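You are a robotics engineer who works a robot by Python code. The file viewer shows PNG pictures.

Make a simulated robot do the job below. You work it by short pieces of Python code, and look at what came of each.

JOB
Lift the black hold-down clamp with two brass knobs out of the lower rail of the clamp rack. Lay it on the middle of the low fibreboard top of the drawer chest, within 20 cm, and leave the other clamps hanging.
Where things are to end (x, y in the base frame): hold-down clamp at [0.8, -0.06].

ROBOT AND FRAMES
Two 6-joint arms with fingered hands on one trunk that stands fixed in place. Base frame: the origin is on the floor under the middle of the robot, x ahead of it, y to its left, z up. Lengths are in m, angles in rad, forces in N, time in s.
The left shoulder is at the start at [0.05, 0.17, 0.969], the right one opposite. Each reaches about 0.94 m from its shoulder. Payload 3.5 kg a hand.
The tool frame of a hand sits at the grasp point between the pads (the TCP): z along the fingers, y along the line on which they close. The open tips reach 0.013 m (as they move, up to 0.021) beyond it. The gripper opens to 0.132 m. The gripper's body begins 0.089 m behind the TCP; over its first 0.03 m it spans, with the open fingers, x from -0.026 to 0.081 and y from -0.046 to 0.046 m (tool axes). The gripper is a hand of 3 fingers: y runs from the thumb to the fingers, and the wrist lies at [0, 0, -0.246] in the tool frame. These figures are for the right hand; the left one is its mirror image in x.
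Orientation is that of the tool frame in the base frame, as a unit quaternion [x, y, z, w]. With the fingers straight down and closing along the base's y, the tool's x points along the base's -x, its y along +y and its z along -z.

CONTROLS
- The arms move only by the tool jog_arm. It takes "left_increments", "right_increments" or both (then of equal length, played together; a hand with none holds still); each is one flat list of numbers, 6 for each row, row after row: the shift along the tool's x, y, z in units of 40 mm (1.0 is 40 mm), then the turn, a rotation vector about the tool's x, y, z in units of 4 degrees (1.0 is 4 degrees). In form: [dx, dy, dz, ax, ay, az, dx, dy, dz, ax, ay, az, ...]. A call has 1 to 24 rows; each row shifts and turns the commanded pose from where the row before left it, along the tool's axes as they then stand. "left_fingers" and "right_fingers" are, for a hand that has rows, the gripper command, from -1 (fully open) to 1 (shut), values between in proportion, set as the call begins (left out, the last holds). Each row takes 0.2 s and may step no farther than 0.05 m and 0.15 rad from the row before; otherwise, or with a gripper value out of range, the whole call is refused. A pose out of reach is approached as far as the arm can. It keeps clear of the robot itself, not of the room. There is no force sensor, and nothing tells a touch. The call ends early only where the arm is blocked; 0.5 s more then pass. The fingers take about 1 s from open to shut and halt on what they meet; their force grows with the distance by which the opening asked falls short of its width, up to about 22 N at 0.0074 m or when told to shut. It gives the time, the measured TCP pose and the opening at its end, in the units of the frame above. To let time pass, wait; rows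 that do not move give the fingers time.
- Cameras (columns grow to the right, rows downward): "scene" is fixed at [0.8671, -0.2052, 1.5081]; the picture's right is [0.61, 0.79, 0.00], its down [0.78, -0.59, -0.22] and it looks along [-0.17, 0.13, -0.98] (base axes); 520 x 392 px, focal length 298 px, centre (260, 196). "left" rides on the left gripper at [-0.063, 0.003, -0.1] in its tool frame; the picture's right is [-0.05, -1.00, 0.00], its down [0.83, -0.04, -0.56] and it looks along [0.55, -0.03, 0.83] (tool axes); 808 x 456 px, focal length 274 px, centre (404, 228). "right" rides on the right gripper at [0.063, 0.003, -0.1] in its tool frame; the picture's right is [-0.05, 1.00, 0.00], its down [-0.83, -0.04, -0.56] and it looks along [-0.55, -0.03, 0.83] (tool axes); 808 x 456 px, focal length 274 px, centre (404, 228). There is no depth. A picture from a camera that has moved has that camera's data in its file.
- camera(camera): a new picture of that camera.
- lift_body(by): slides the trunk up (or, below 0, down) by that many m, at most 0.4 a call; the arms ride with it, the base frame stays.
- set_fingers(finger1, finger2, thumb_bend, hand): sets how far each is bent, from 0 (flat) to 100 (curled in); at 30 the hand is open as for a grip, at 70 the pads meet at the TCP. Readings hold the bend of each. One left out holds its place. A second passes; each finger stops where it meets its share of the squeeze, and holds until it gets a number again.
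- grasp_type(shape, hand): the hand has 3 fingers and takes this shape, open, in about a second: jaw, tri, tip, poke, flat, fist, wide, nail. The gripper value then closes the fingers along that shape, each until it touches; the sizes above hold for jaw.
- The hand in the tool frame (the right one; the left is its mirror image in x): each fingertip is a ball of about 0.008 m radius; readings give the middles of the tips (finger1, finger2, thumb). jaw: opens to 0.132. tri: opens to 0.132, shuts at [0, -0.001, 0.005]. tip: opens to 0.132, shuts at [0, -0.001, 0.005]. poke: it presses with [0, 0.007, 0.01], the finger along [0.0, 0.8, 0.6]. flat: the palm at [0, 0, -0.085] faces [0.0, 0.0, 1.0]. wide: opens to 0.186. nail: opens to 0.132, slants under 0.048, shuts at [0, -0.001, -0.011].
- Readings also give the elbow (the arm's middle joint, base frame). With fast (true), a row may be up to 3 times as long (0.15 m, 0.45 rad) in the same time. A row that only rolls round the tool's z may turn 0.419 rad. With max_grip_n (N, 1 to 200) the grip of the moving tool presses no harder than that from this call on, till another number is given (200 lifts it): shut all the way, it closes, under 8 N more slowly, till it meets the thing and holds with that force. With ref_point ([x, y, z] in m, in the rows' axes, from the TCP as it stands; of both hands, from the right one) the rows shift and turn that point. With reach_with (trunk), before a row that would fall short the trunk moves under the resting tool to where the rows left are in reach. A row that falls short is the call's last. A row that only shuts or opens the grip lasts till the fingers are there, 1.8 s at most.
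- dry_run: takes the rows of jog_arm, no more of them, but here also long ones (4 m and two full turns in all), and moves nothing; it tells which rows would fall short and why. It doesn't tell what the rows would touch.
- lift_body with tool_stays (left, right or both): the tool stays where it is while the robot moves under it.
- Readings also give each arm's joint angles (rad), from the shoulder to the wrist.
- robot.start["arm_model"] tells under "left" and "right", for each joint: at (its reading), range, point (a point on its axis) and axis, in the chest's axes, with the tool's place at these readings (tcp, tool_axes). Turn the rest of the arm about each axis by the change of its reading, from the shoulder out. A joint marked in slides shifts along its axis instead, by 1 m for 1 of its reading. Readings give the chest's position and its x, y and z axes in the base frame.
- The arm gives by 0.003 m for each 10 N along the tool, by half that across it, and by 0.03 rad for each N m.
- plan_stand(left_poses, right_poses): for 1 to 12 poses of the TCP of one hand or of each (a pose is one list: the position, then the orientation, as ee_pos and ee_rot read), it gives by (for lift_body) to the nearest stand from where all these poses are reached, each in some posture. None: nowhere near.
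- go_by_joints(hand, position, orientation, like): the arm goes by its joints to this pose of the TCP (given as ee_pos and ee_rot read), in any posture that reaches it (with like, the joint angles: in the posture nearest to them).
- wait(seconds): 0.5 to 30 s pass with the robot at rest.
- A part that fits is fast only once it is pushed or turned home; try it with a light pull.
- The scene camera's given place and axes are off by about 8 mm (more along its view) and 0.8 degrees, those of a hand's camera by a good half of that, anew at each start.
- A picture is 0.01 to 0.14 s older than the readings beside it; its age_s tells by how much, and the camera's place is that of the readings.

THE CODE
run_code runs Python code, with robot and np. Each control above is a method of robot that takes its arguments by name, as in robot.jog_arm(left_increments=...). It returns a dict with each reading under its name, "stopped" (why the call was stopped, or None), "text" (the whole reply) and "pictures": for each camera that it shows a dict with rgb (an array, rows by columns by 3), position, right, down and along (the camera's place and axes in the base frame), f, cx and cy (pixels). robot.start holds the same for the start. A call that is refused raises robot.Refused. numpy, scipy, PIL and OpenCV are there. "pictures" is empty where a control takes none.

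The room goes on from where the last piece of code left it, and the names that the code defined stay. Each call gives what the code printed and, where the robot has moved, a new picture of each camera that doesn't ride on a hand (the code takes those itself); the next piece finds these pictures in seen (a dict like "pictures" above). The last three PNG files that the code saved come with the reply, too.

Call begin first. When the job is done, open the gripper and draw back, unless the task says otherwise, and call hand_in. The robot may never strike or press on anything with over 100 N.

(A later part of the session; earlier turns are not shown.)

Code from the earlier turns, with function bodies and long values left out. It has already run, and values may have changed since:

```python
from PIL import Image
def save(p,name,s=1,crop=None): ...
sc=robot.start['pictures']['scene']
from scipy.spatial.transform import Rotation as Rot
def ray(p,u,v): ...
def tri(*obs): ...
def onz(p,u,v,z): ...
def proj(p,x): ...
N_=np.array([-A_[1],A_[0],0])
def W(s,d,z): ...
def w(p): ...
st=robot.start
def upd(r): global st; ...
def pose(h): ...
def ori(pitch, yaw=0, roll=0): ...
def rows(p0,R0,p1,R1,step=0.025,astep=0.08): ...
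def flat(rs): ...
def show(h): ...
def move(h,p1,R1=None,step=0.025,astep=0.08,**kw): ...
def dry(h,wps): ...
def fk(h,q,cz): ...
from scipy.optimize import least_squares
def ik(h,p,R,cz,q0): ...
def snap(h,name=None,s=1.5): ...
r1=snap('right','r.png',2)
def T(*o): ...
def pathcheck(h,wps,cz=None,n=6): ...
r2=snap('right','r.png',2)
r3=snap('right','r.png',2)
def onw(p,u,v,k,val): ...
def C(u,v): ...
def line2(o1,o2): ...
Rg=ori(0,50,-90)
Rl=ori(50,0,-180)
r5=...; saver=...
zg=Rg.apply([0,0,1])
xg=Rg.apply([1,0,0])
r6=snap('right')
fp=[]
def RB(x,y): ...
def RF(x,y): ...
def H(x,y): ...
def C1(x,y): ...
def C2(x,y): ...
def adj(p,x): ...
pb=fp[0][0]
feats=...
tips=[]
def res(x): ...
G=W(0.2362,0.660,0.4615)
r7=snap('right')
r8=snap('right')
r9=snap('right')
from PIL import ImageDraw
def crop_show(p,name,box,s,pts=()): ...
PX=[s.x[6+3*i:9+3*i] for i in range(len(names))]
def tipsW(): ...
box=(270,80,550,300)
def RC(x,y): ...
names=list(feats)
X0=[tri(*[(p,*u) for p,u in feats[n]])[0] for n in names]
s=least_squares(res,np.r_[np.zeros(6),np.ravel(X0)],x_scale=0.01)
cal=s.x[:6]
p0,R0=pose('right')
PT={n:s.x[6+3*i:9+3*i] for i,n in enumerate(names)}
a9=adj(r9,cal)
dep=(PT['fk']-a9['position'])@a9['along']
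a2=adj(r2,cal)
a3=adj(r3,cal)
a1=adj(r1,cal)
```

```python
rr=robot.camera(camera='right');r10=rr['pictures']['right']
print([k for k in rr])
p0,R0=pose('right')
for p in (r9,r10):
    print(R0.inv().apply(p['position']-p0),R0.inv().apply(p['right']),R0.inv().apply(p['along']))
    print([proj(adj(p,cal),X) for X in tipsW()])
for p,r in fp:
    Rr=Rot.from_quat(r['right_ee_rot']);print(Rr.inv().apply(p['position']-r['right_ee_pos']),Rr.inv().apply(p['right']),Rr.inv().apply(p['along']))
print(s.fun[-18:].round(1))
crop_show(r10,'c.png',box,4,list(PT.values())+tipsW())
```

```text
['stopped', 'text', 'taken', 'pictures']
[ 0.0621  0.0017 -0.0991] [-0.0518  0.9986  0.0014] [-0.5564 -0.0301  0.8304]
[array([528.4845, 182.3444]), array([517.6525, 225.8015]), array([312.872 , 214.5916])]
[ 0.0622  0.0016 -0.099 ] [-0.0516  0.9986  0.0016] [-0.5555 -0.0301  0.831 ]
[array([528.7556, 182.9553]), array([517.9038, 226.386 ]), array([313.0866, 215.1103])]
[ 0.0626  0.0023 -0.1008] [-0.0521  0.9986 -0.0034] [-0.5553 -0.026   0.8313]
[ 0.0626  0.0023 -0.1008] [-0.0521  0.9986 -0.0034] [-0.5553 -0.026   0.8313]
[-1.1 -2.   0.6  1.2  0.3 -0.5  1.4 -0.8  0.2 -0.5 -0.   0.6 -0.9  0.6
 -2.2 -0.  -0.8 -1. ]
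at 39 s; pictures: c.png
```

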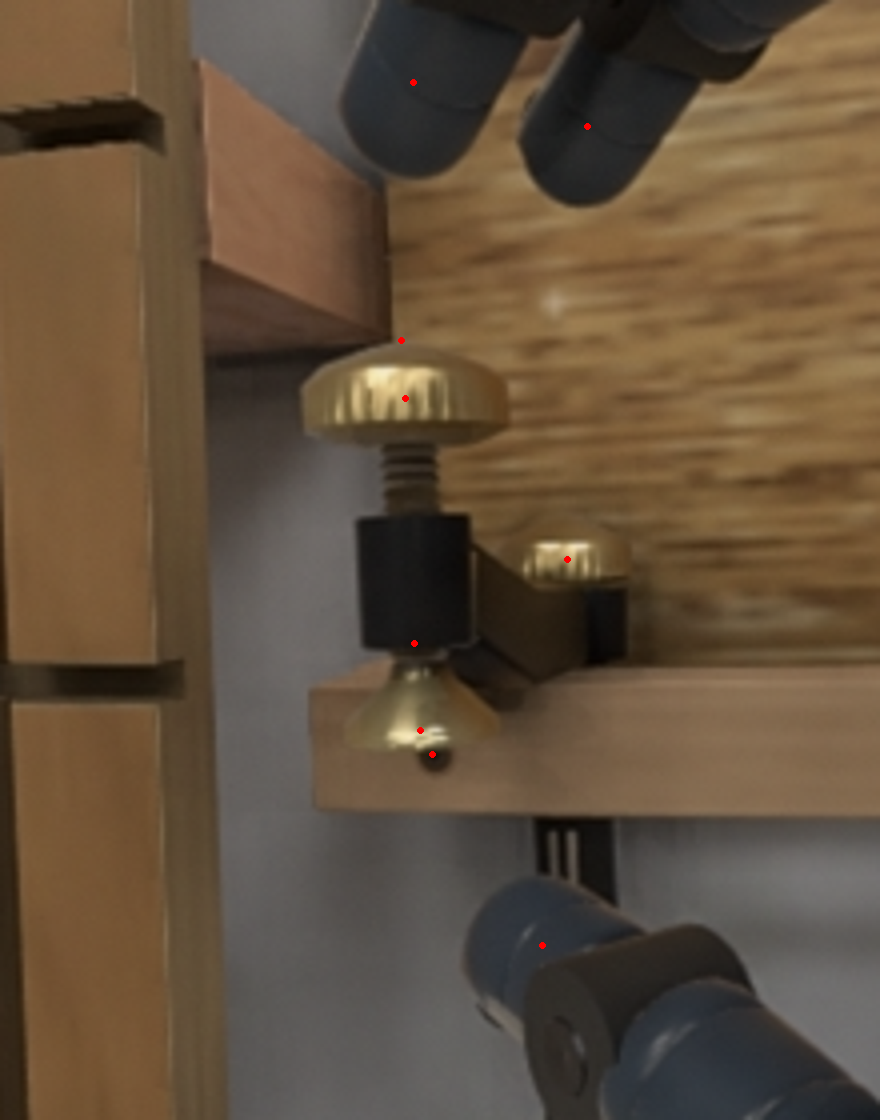

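```python
def tj(d=(0,0,0),a=(0,0,0),n=1,**kw):
    row=[x/0.04/n for x in d]+[x/4/n for x in a]
    r=upd(robot.jog_arm(right_increments=[float(x) for x in row]*n,**kw));show('right');return r
tj((-0.0005,-0.0015,0.035),n=6)
r11=snap('right')
p0,R0=pose('right')
for n in ('fk','foot','top'): print(n,R0.inv().apply(PT[n]-p0))
box2=(270,100,550,320)
crop_show(r11,'c.png',box2,4,[PT['top'],PT['foot']]+tipsW())
save(seen['scene'],'scene.png',8,(260,105,380,195))
```

```text
right wall [0.2374 0.659  0.4617] base [0.656  0.2456 0.4617] z [-0.7668  0.6418 -0.0014] x [-0.6418 -0.7668  0.0042] open 0.0802 bend [45.0, 45.0, 46.0] q [-0.272, 1.21, 0.0, 0.253, 1.665, -1.323, -1.939] chest 0.6998 stopped None
fk [0.001  0.0207 0.002 ]
foot [ 0.0001 -0.0272  0.0033]
top [0.0009 0.029  0.0029]
at 41 s; pictures: scene, c.png, scene.png
```

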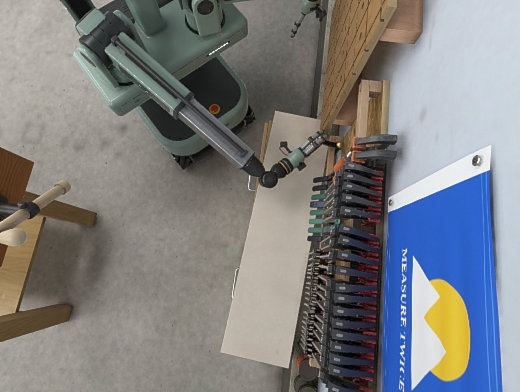

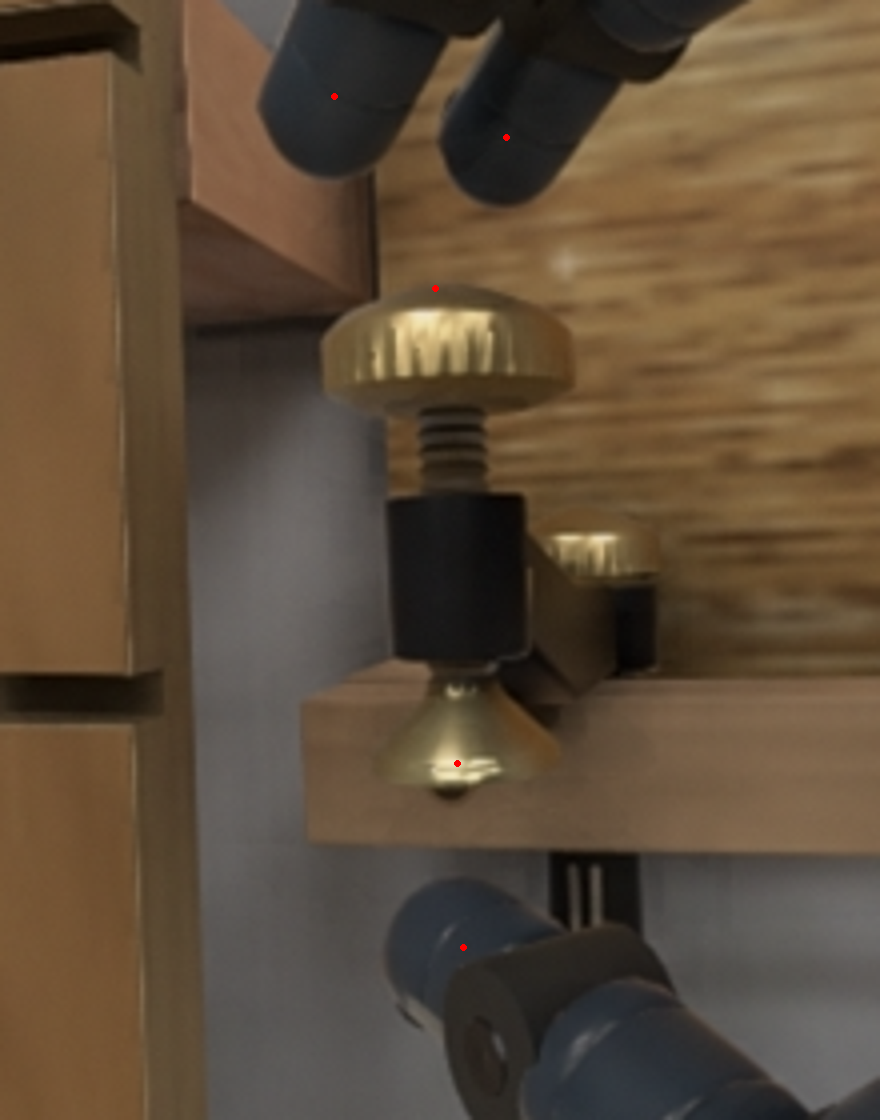

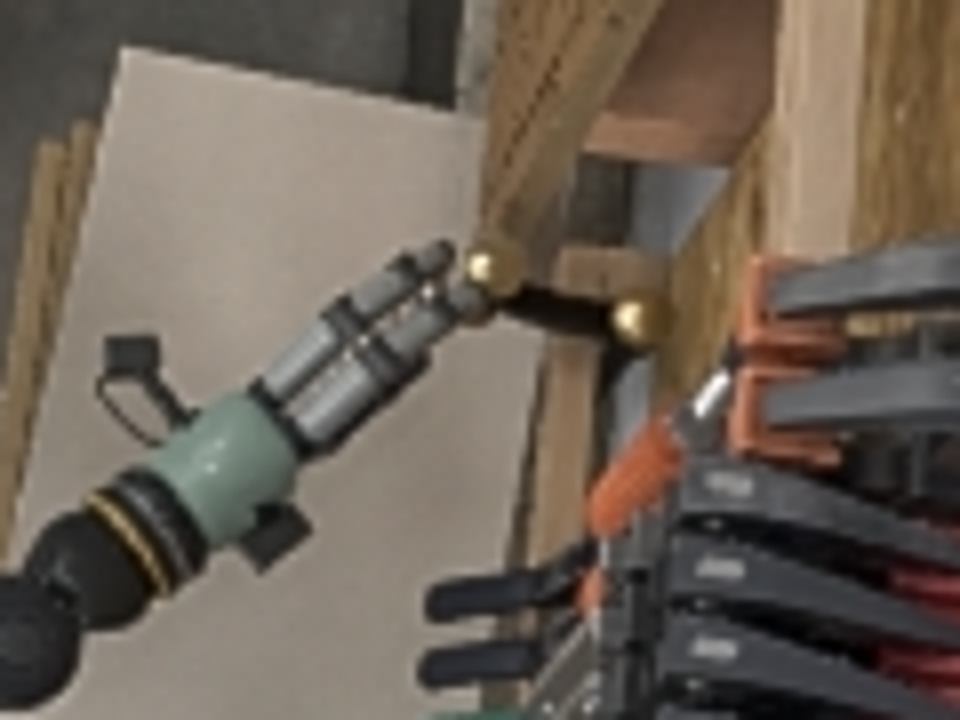

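```python
tj((0,0,-0.0015))
tj(right_fingers=1,max_grip_n=7)
print(st['right_fingertips'])
r12=snap('right')
crop_show(r12,'c.png',box2,4,[PT['top'],PT['foot']]+tipsW())
```

```text
right wall [0.2374 0.659  0.4618] base [0.656  0.2456 0.4618] z [-0.7668  0.6418 -0.0014] x [-0.6418 -0.7668  0.0042] open 0.0802 bend [45.0, 45.0, 46.0] q [-0.272, 1.21, 0.0, 0.253, 1.665, -1.323, -1.939] chest 0.6998 stopped None
right wall [0.2368 0.659  0.4629] base [0.6556 0.246  0.4629] z [-0.7668  0.6418  0.    ] x [-0.6418 -0.7668  0.0042] open 0.0533 bend [56.0, 55.0, 52.0] q [-0.271, 1.211, 0.0, 0.253, 1.667, -1.326, -1.941] chest 0.6999 stopped None
[[0.0113, 0.0319, 0.0055], [-0.012, 0.0319, 0.0052], [-0.0001, -0.038, 0.004]]
at 43 s; pictures: scene, c.png
```

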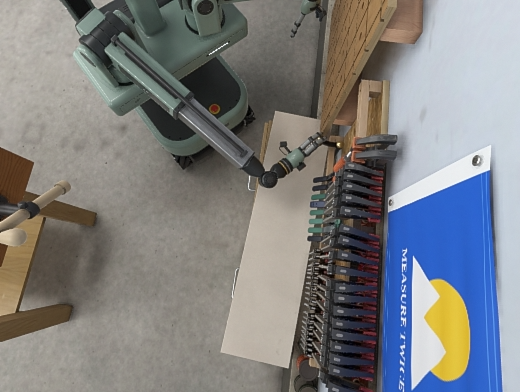

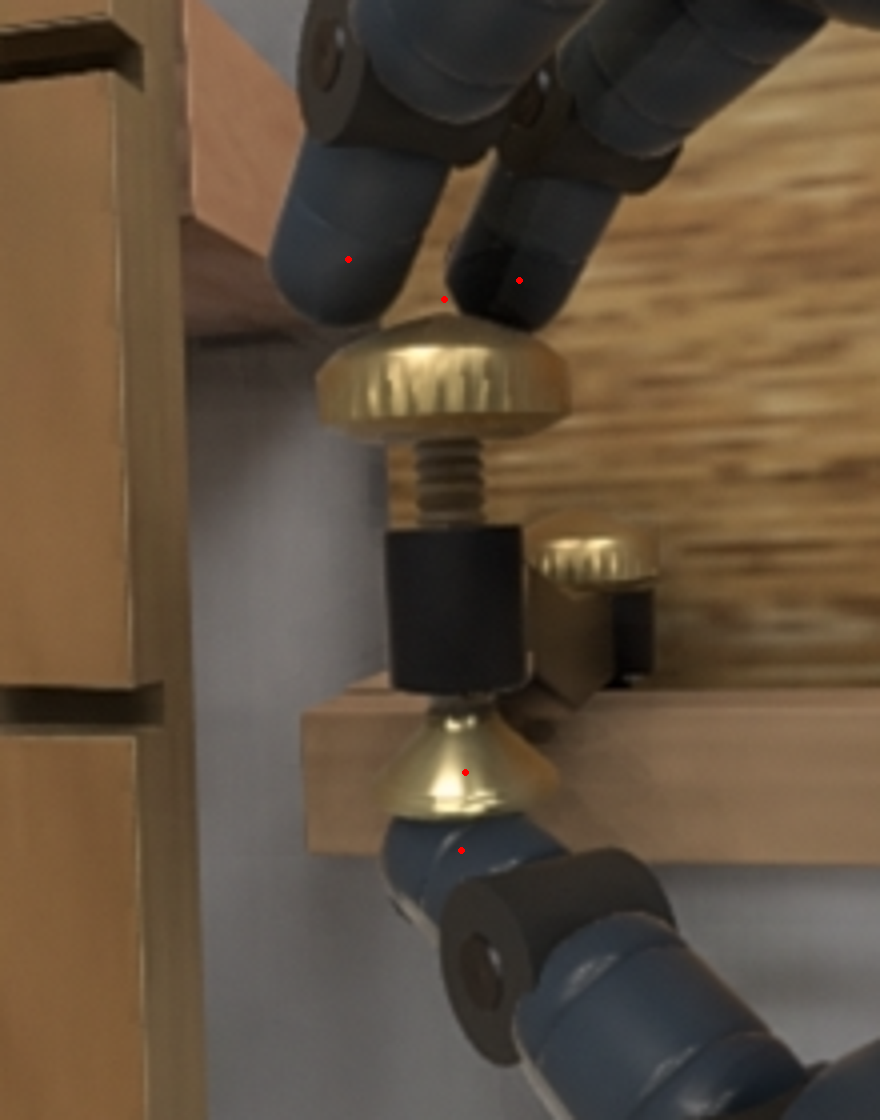

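```python
tj(right_fingers=1,max_grip_n=200,n=3)
print(st['right_fingertips'])
r13=snap('right');crop_show(r13,'b.png',box2,4,tipsW())
tj((0,0.015,0),n=5)
print(st['right_fingertips'])
r14=snap('right');crop_show(r14,'c.png',box2,4,tipsW());saver(r14,'a.png',1.5)
```

```text
right wall [0.2371 0.6589 0.4628] base [0.6557 0.2457 0.4628] z [-0.7678  0.6407  0.0028] x [-0.6407 -0.7677 -0.0085] open 0.0508 bend [56.0, 56.0, 53.0] q [-0.271, 1.211, 0.0, 0.253, 1.667, -1.326, -1.948] chest 0.6998 stopped None
[[0.012, 0.0306, 0.0048], [-0.012, 0.0319, 0.0052], [0.0007, -0.0361, 0.0042]]
right wall [0.2367 0.6575 0.4743] base [0.6544 0.2451 0.4743] z [-0.7659  0.6429 -0.0057] x [-0.6429 -0.7659 -0.0028] open 0.0508 bend [57.0, 57.0, 51.0] q [-0.271, 1.232, 0.0, 0.248, 1.656, -1.321, -1.925] chest 0.6998 stopped None
[[0.0124, 0.0284, 0.0053], [-0.0115, 0.0285, 0.005], [0.0004, -0.039, 0.003]]
at 46 s; pictures: scene, b.png, c.png, a.png
```

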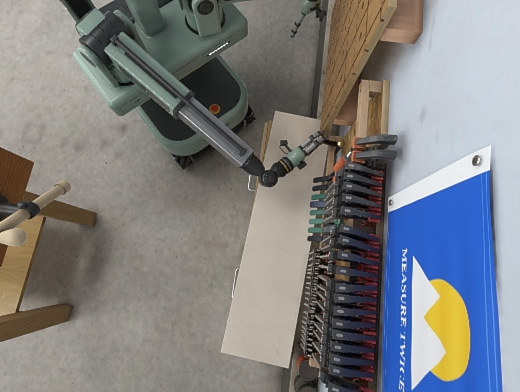

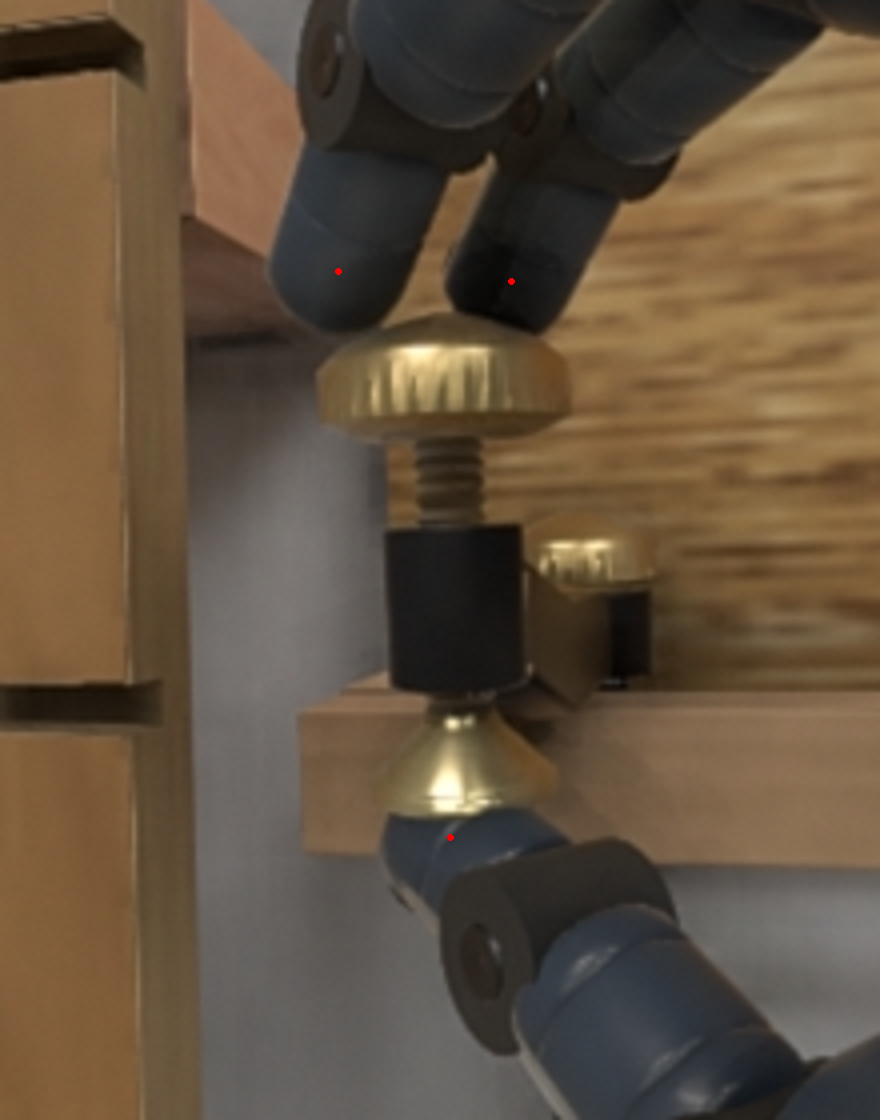

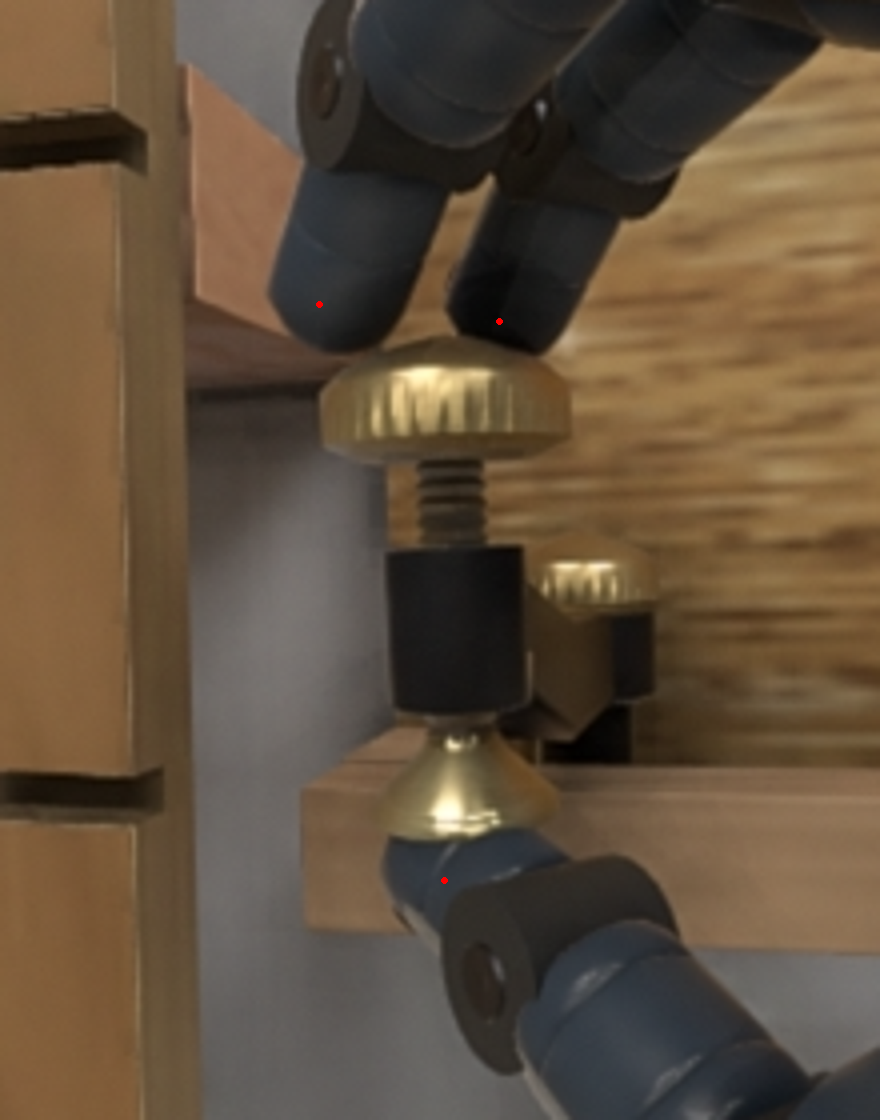

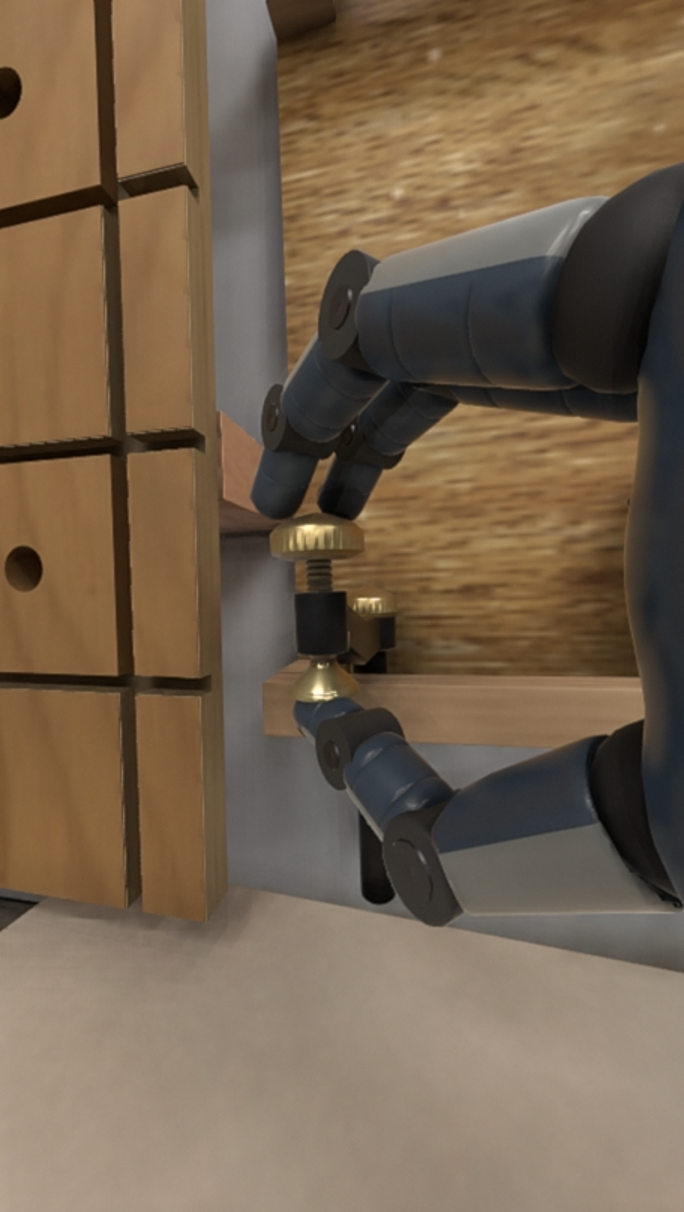

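```python
p0,R0=pose('right')
move('right',p0+np.array([0,0,0.07]),step=0.007)
print(st['right_fingertips'])
r15=snap('right');crop_show(r15,'c.png',box2,4);saver(r15,'a.png',1.5)
```

```text
right wall [0.2365 0.6589 0.5439] base [0.6553 0.2462 0.5439] z [-0.7659  0.6429 -0.0042] x [-0.6429 -0.7659 -0.0028] open 0.0508 bend [57.0, 57.0, 51.0] q [-0.272, 1.332, 0.0, 0.229, 1.632, -1.314, -1.822] chest 0.6998 stopped None
[[0.0124, 0.0284, 0.0053], [-0.0115, 0.0285, 0.005], [0.0004, -0.039, 0.003]]
at 48 s; pictures: scene, c.png, a.png
```

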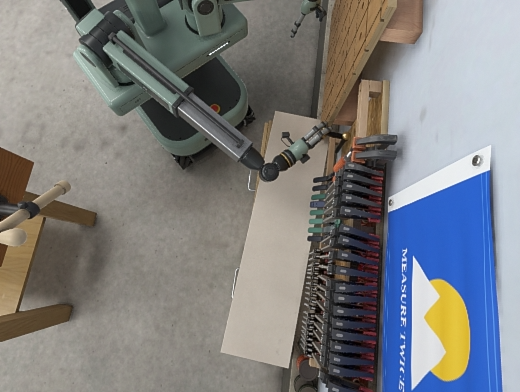

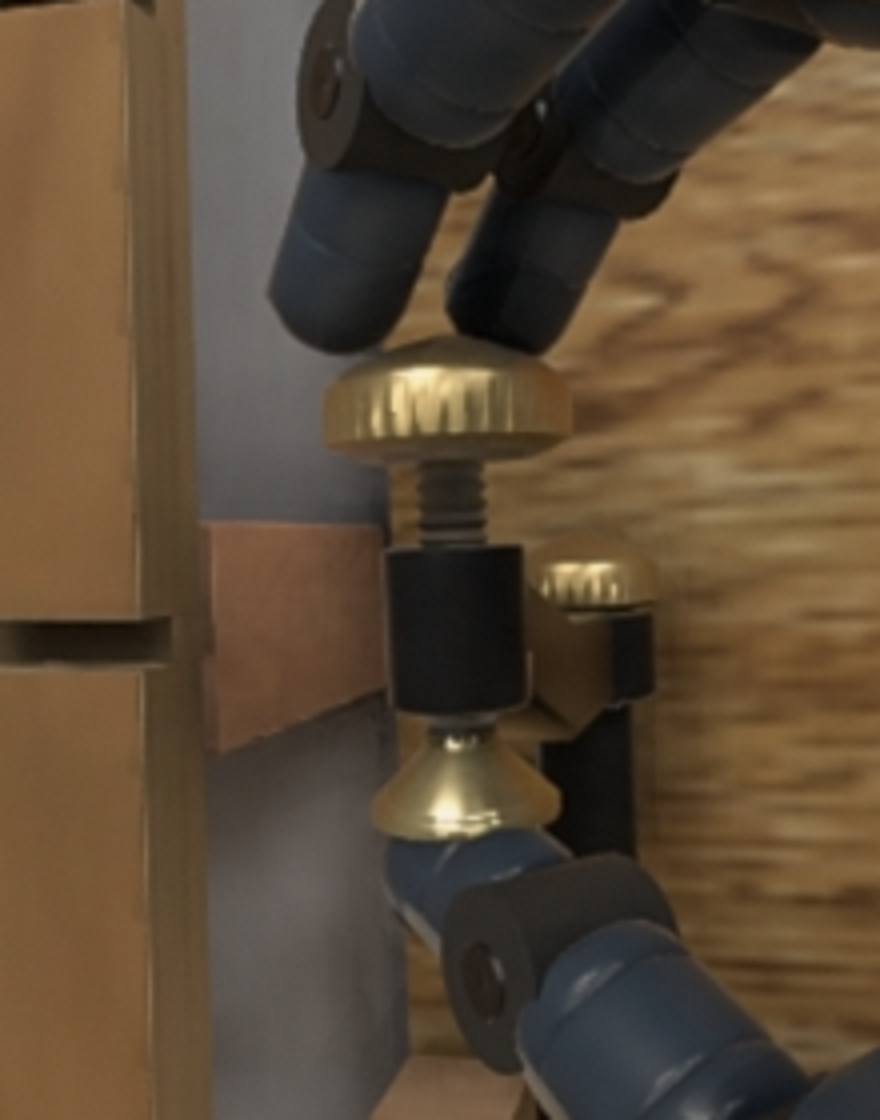

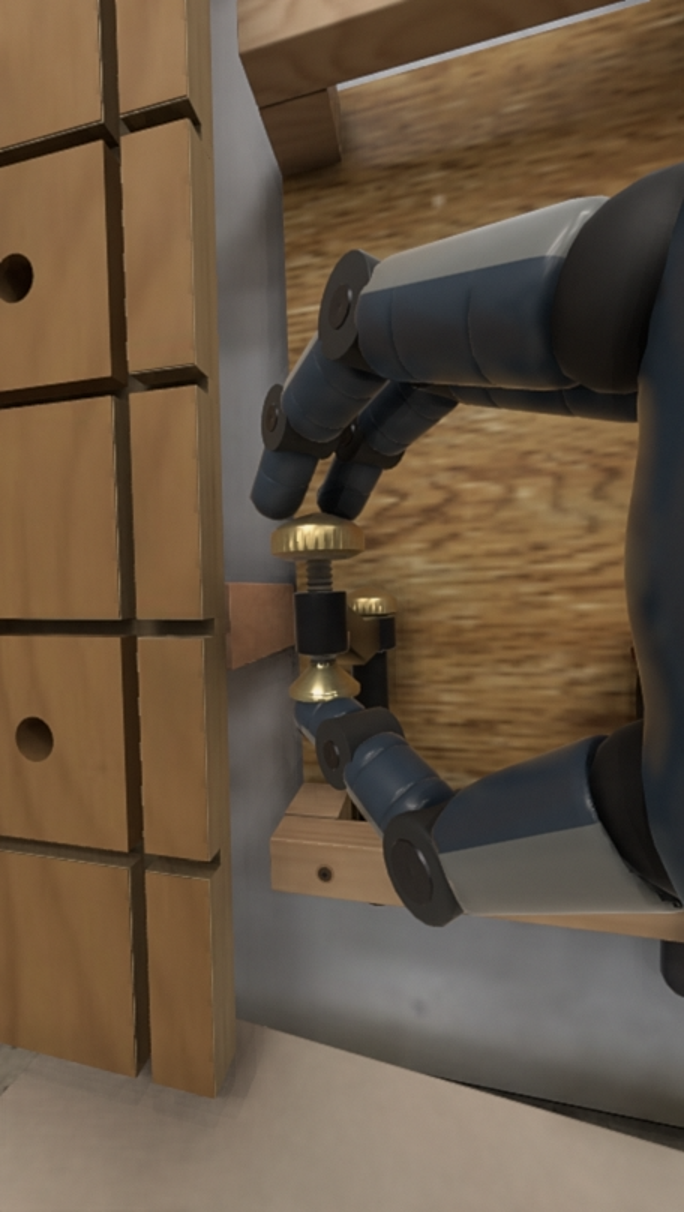

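```python
p0,R0=pose('right')
move('right',p0+np.array([0,0,0.08]),step=0.007)
print(st['right_fingertips'])
r16=snap('right');crop_show(r16,'c.png',box2,4);saver(r16,'a.png',1.5)
```

```text
right wall [0.2371 0.6584 0.6251] base [0.6554 0.2454 0.6251] z [-0.7659  0.6429 -0.0042] x [-0.6429 -0.7659 -0.0028] open 0.0508 bend [57.0, 57.0, 51.0] q [-0.271, 1.456, 0.0, 0.215, 1.6, -1.309, -1.695] chest 0.6998 stopped None
[[0.0124, 0.0284, 0.0053], [-0.0115, 0.0285, 0.005], [0.0004, -0.039, 0.003]]
at 51 s; pictures: scene, c.png, a.png
```

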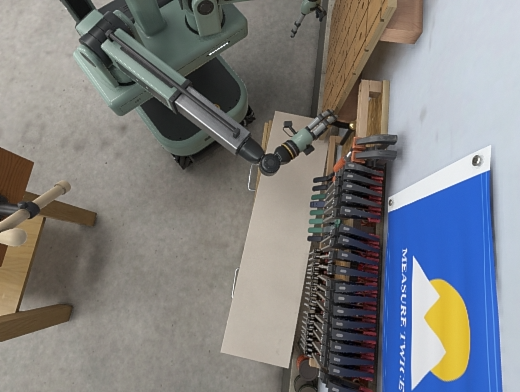

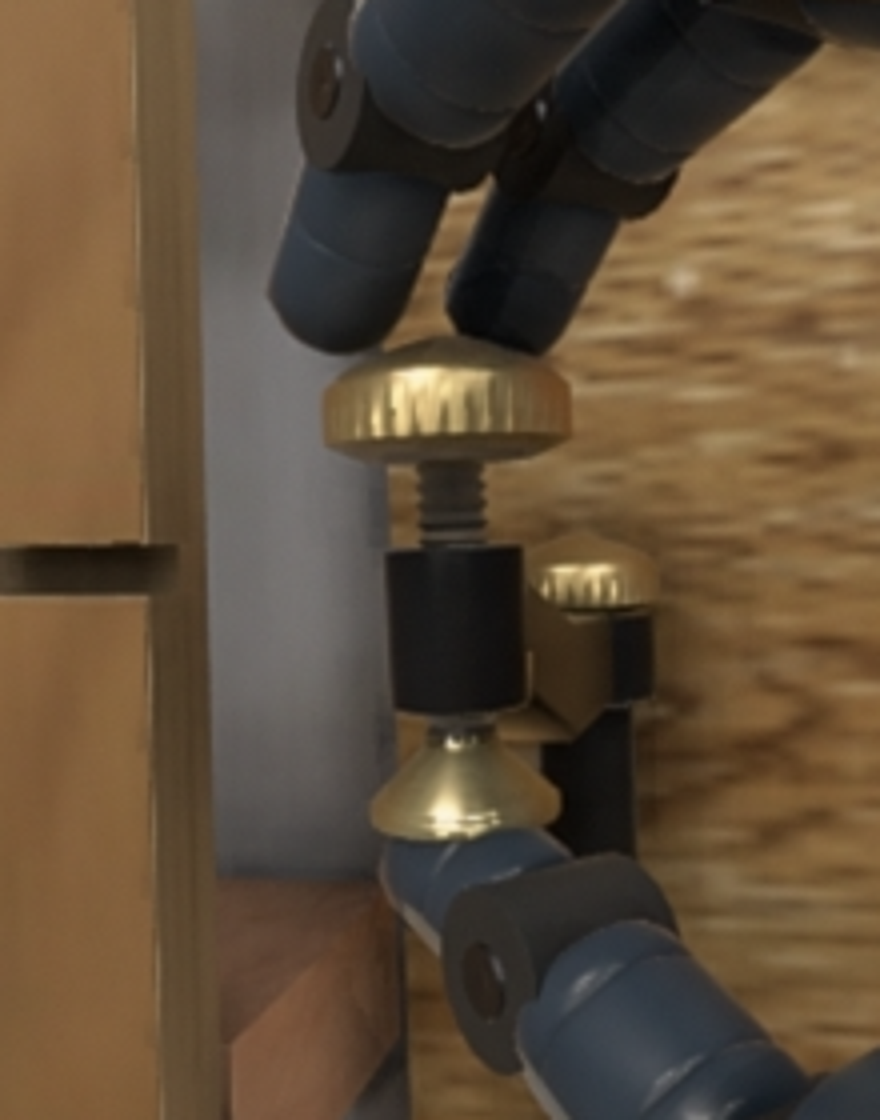

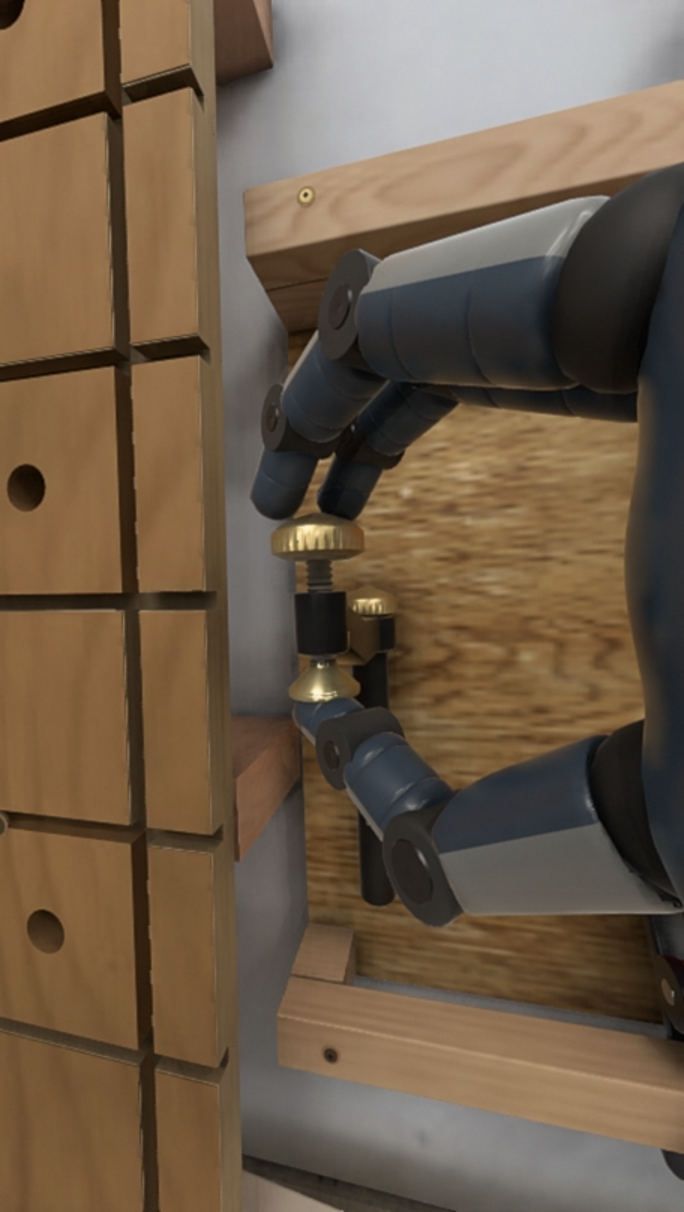

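```python
move('right',W(0.245,0.50,0.625),step=0.01)
print(st['right_fingertips'])
def Rth(th): return Rot.from_rotvec(-N_*np.radians(th))*Rg
print(w(Rth(90).apply([0,0,1])),w(Rth(90).apply([0,1,0])),(Rth(90).inv()*Rl).magnitude())
def zt(th,m=0.02): return 0.33+m+0.157*np.cos(np.radians(th))+0.01*np.sin(np.radians(th))
pathcheck('right',[(W(0.45,0.50,0.55),Rth(0))]+[(W(0.45+0.06*t/90,0.50+0.025*t/90,zt(t)),Rth(t)) for t in (15,30,45,60,75,90)],n=1)
r17=snap('right');saver(r17,'a.png',1.5)
```

```text
right wall [0.2441 0.4992 0.6259] base [0.5385 0.137  0.6259] z [-0.7659  0.6429 -0.0014] x [-0.6429 -0.7659 -0.0056] open 0.0508 bend [57.0, 57.0, 51.0] q [-0.122, 1.424, 0.0, 0.08, 1.587, -1.456, -1.724] chest 0.6998 stopped None
[[0.0124, 0.0284, 0.0053], [-0.0115, 0.0285, 0.005], [0.0004, -0.039, 0.003]]
[-0.      0.6428 -0.766 ] [-1.  0.  0.] 3.356589068483857e-16
[ 0.152   1.3368  0.      0.2286  1.5337 -1.7242 -1.8078] True
-
[ 0.1508  1.3433  0.      0.2332  1.3439 -1.6588 -1.993 ] True
-
[ 0.1366  1.3908  0.      0.2229  1.1715 -1.5665 -2.1196] True
-
[ 0.1101  1.4128  0.      0.2084  1.0095 -1.4382 -2.2454] True
-
[ 0.0719  1.4067  0.      0.191   0.8594 -1.2698 -2.3633] True
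-
[ 0.0233  1.3709  0.      0.1734  0.7198 -1.0605 -2.4658] True
-
[-0.0335  1.3061  0.      0.16    0.5813 -0.814  -2.5407] True
-
at 55 s; pictures: scene, a.png
```

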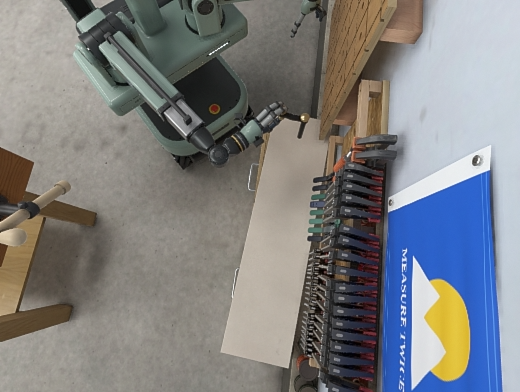

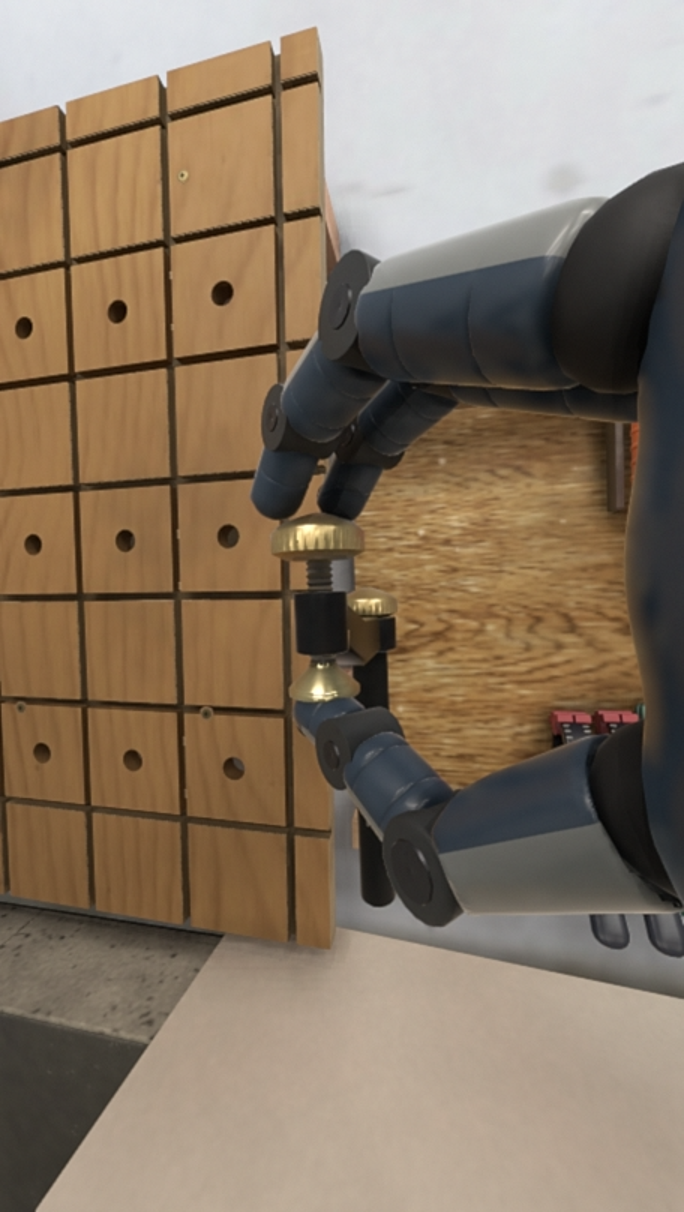

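```python
move('right',W(0.46,0.505,0.53),Rth(0),step=0.012)
r18=snap('right')
move('right',W(0.48,0.515,zt(30)),Rth(30),step=0.008,astep=0.04)
print(st['right_fingertips'])
r19=snap('right');saver(r19,'a.png',1.5);crop_show(r19,'c.png',box2,4)
```

```text
right wall [0.4587 0.5048 0.5302] base [ 0.6817 -0.0229  0.5302] z [-0.7678  0.6407 -0.0028] x [-0.6407 -0.7677  0.0085] open 0.0508 bend [57.0, 57.0, 51.0] q [0.157, 1.314, 0.0, 0.244, 1.527, -1.731, -1.824] chest 0.6998 stopped None
right wall [0.4806 0.5143 0.4933] base [ 0.7031 -0.0335  0.4933] z [-0.6658  0.6482 -0.3696] x [-0.5563 -0.7613 -0.333 ] open 0.0508 bend [57.0, 57.0, 52.0] q [0.143, 1.393, 0.0, 0.234, 1.189, -1.574, -2.129] chest 0.6998 stopped None
[[0.0121, 0.0307, 0.0054], [-0.0117, 0.0301, 0.0048], [-0.0006, -0.0374, 0.0033]]
at 63 s; pictures: scene, a.png, c.png
```

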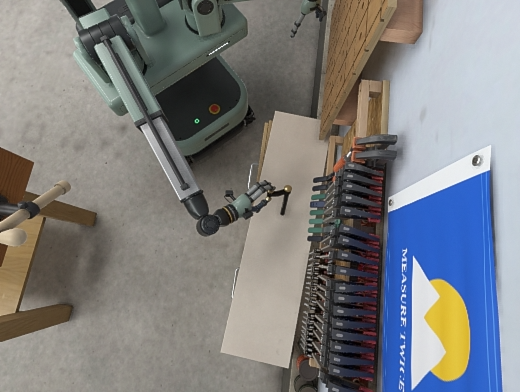

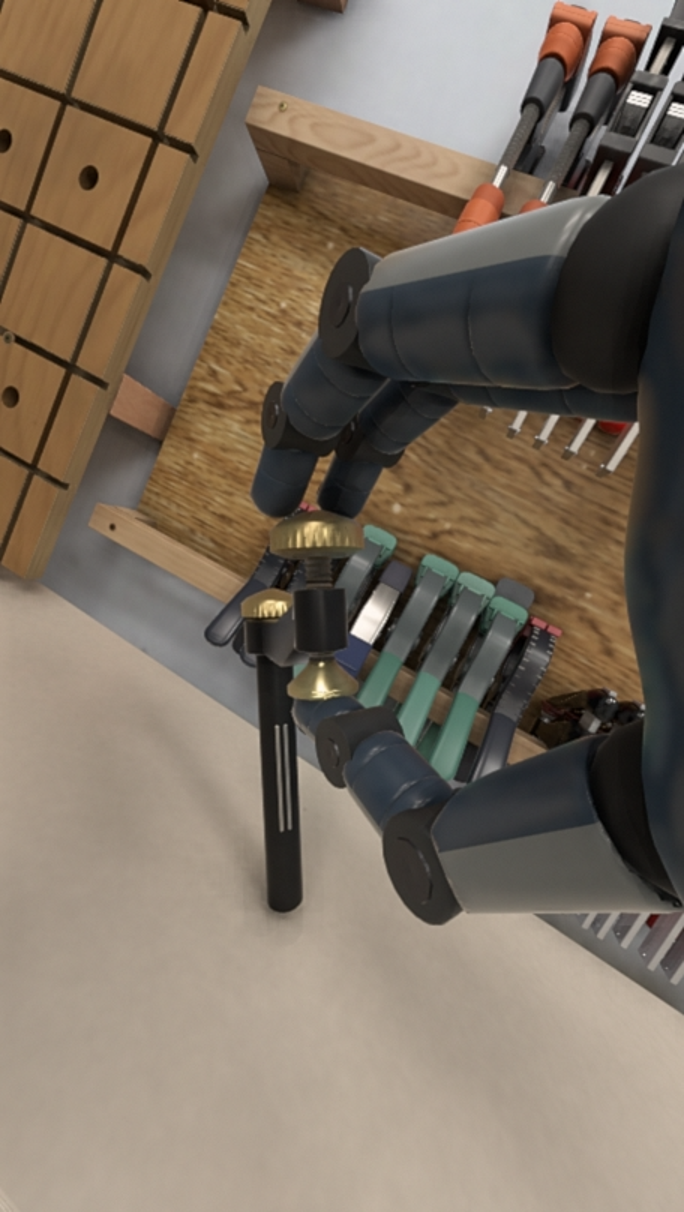

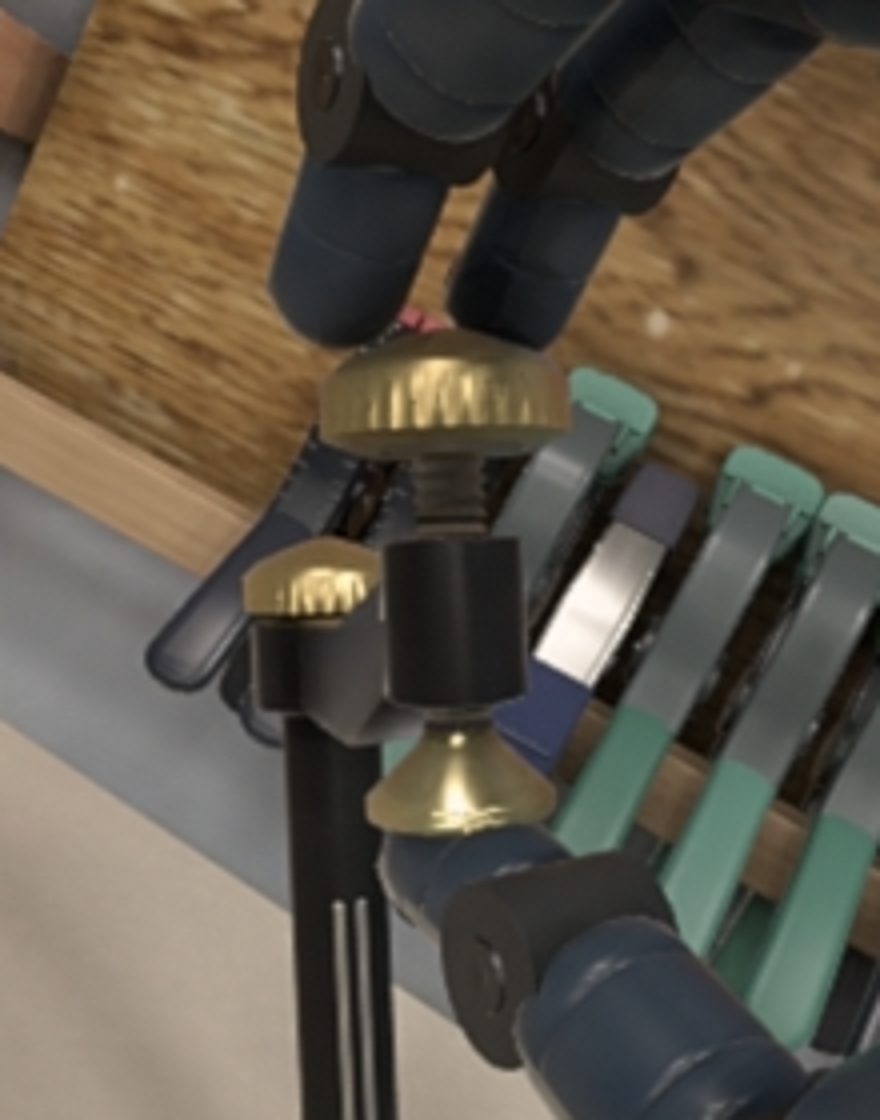

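```python
def RA(x,y): return ((1212-y)/1.5-0.5,x/1.5-0.5)
def RC2(x,y): return (270+(1120-y)/4-0.5,100+x/4-0.5)
camT=adj(dict(position=np.array([0.0626,0.0023,-0.1005]),right=np.array([-0.0521,0.9986,-0.002]),down=np.cross([-0.5553,-0.028,0.8313],[-0.0521,0.9986,-0.002]),along=np.array([-0.5553,-0.028,0.8313]),f=274.1,cx=404,cy=228),cal)
def swivel(uv,ax=(-0.001,0.002),rad=0.0775):
    o,d=ray(camT,*uv);ts=np.linspace(0.15,0.35,2000);P=o+ts[:,None]*d
    e=np.abs(np.hypot(P[:,0]-ax[0],P[:,2]-ax[1])-rad);Pp=P[np.argmin(e)]
    return np.degrees(np.arctan2(-(Pp[0]-ax[0]),Pp[2]-ax[1])),Pp
print(swivel(RC2(595,580)),swivel(RA(377,897)))
print(swivel(RC2(315,588)),swivel(RA(285,902)))
p0,R0=pose('right');E=p0+R0.apply(swivel(RA(285,902))[1]);print('post end',w(E))
# table: rear edge and front edge
print('rear',line2((adj(r1,cal),*H(1100,174)),(adj(r2,cal),*H(800,440))),line2((adj(r1,cal),*H(1100,174)),(adj(r19,cal),*RA(150,656))))
print('front',line2((adj(r1,cal),*H(800,501)),(adj(r2,cal),*H(800,814))))
save(r18,'a.png',1.5)
save(seen['scene'],'scene.png',8,(210,160,330,250))
```

```text
(np.float64(49.69342819082032), array([-0.0601, -0.0083,  0.0521])) (np.float64(47.398850742973494), array([-0.058 , -0.1578,  0.0545]))
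(np.float64(10.713173418608658), array([-0.0154, -0.0078,  0.0781])) (np.float64(12.365657319033245), array([-0.0176, -0.1562,  0.0777]))
post end [0.5164 0.5805 0.3349]
rear [0.7204 0.3228] [0.7183 0.3262]
front [0.4648 0.3287]
at 63 s; pictures: a.png, scene.png
```

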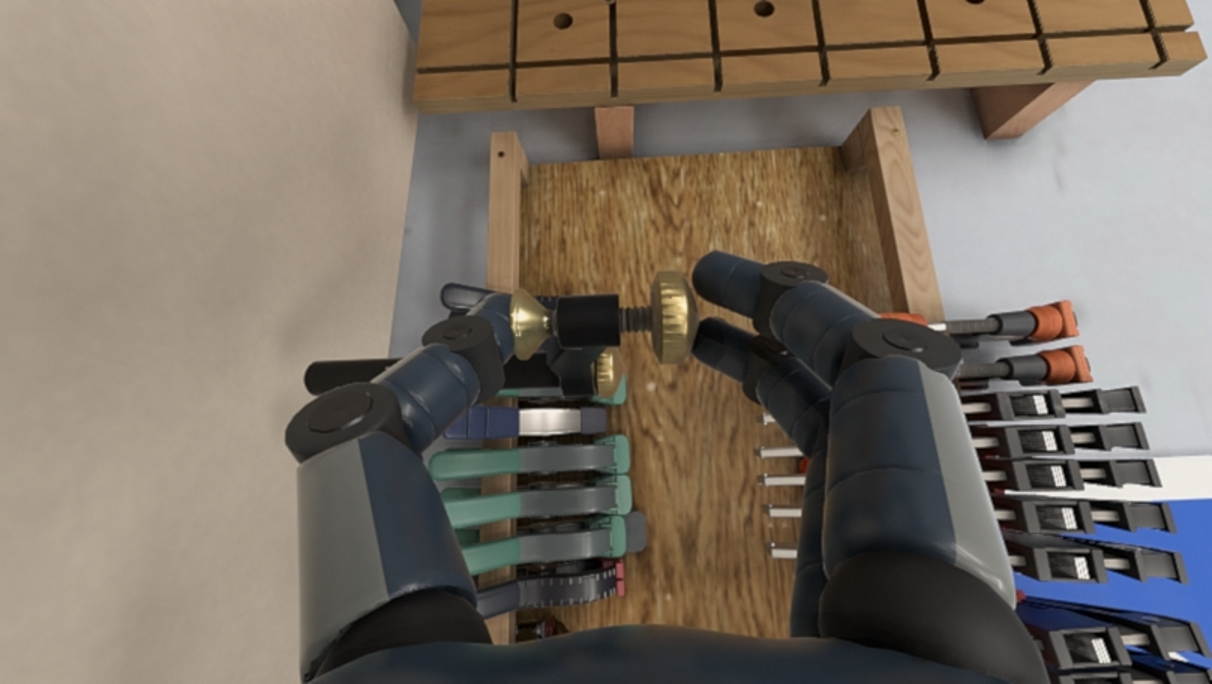

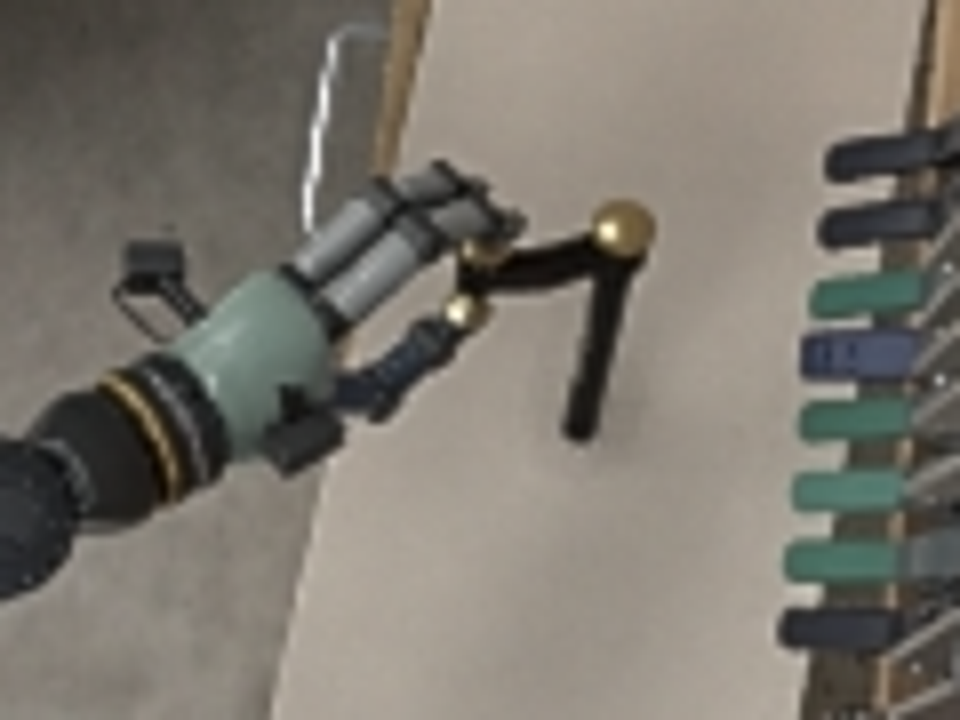

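```python
def RH(th,psi): return Rot.from_rotvec(-N_*np.radians(th))*ori(0,psi,-90)
def Pend(phi): f=np.radians(phi);return np.array([-0.001-0.0775*np.sin(f),-0.156,0.002+0.0775*np.cos(f)])
def wp(th,psi,phi,Ew): R_=RH(th,psi);return W(*Ew)-R_.apply(Pend(phi)),R_
def seg(a,b,n): return [wp(*(np.array(a[:3])*(1-t)+np.array(b[:3])*t),np.array(a[3])*(1-t)+np.array(b[3])*t) for t in np.linspace(0,1,n+1)[1:]]
def follow(wps):
    p0,R0=pose('right');rs=[]
    for p1,R1 in wps: rs+=rows(p0,R0,p1,R1,0.03,0.1);p0,R0=p1,R1
    for i in range(0,len(rs),24):
        r=upd(robot.jog_arm(right_increments=flat(rs[i:i+24])))
        if r['stopped']: print(r['text']);break
    show('right');print(st['right_fingertips'])
k0=(30,50,12,(0.5164,0.5805,0.335));k1=(62,50,42,(0.525,0.590,0.336))
print(w(wp(*k0)[0]),w(pose('right')[0]))
S=seg(k0,k1,20)
pathcheck('right',S[4::5],n=1)
for p,_ in S[4::5]:print(w(p))
follow(S)
r20=snap('right');saver(r20,'a.png',1.5);crop_show(r20,'c.png',box2,4)
```

```text
[0.4805 0.5174 0.4944] [0.4806 0.5143 0.4933]
[ 0.0965  1.4073  0.      0.2024  1.087  -1.4796 -2.1732] True
-
[ 0.0494  1.4037  0.      0.1715  1.0046 -1.3744 -2.2302] True
-
[-0.0032  1.3877  0.      0.1448  0.9239 -1.255  -2.2813] True
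-
[-0.0596  1.3589  0.      0.1235  0.8441 -1.1224 -2.3253] True
-
[0.4542 0.514  0.4829]
[0.4301 0.5119 0.4663]
[0.4093 0.5109 0.4449]
[0.3927 0.5112 0.4195]
right wall [0.3934 0.5114 0.4177] base [0.6445 0.0311 0.4177] z [-0.344   0.6418 -0.6854] x [-0.2951 -0.7668 -0.57  ] open 0.0497 bend [57.0, 56.0, 52.0] q [-0.061, 1.361, 0.0, 0.122, 0.831, -1.114, -2.323] chest 0.6998 stopped None
[[0.0123, 0.0304, 0.0056], [-0.0122, 0.0317, 0.0051], [-0.0003, -0.037, 0.0027]]
at 67 s; pictures: scene, a.png, c.png
```

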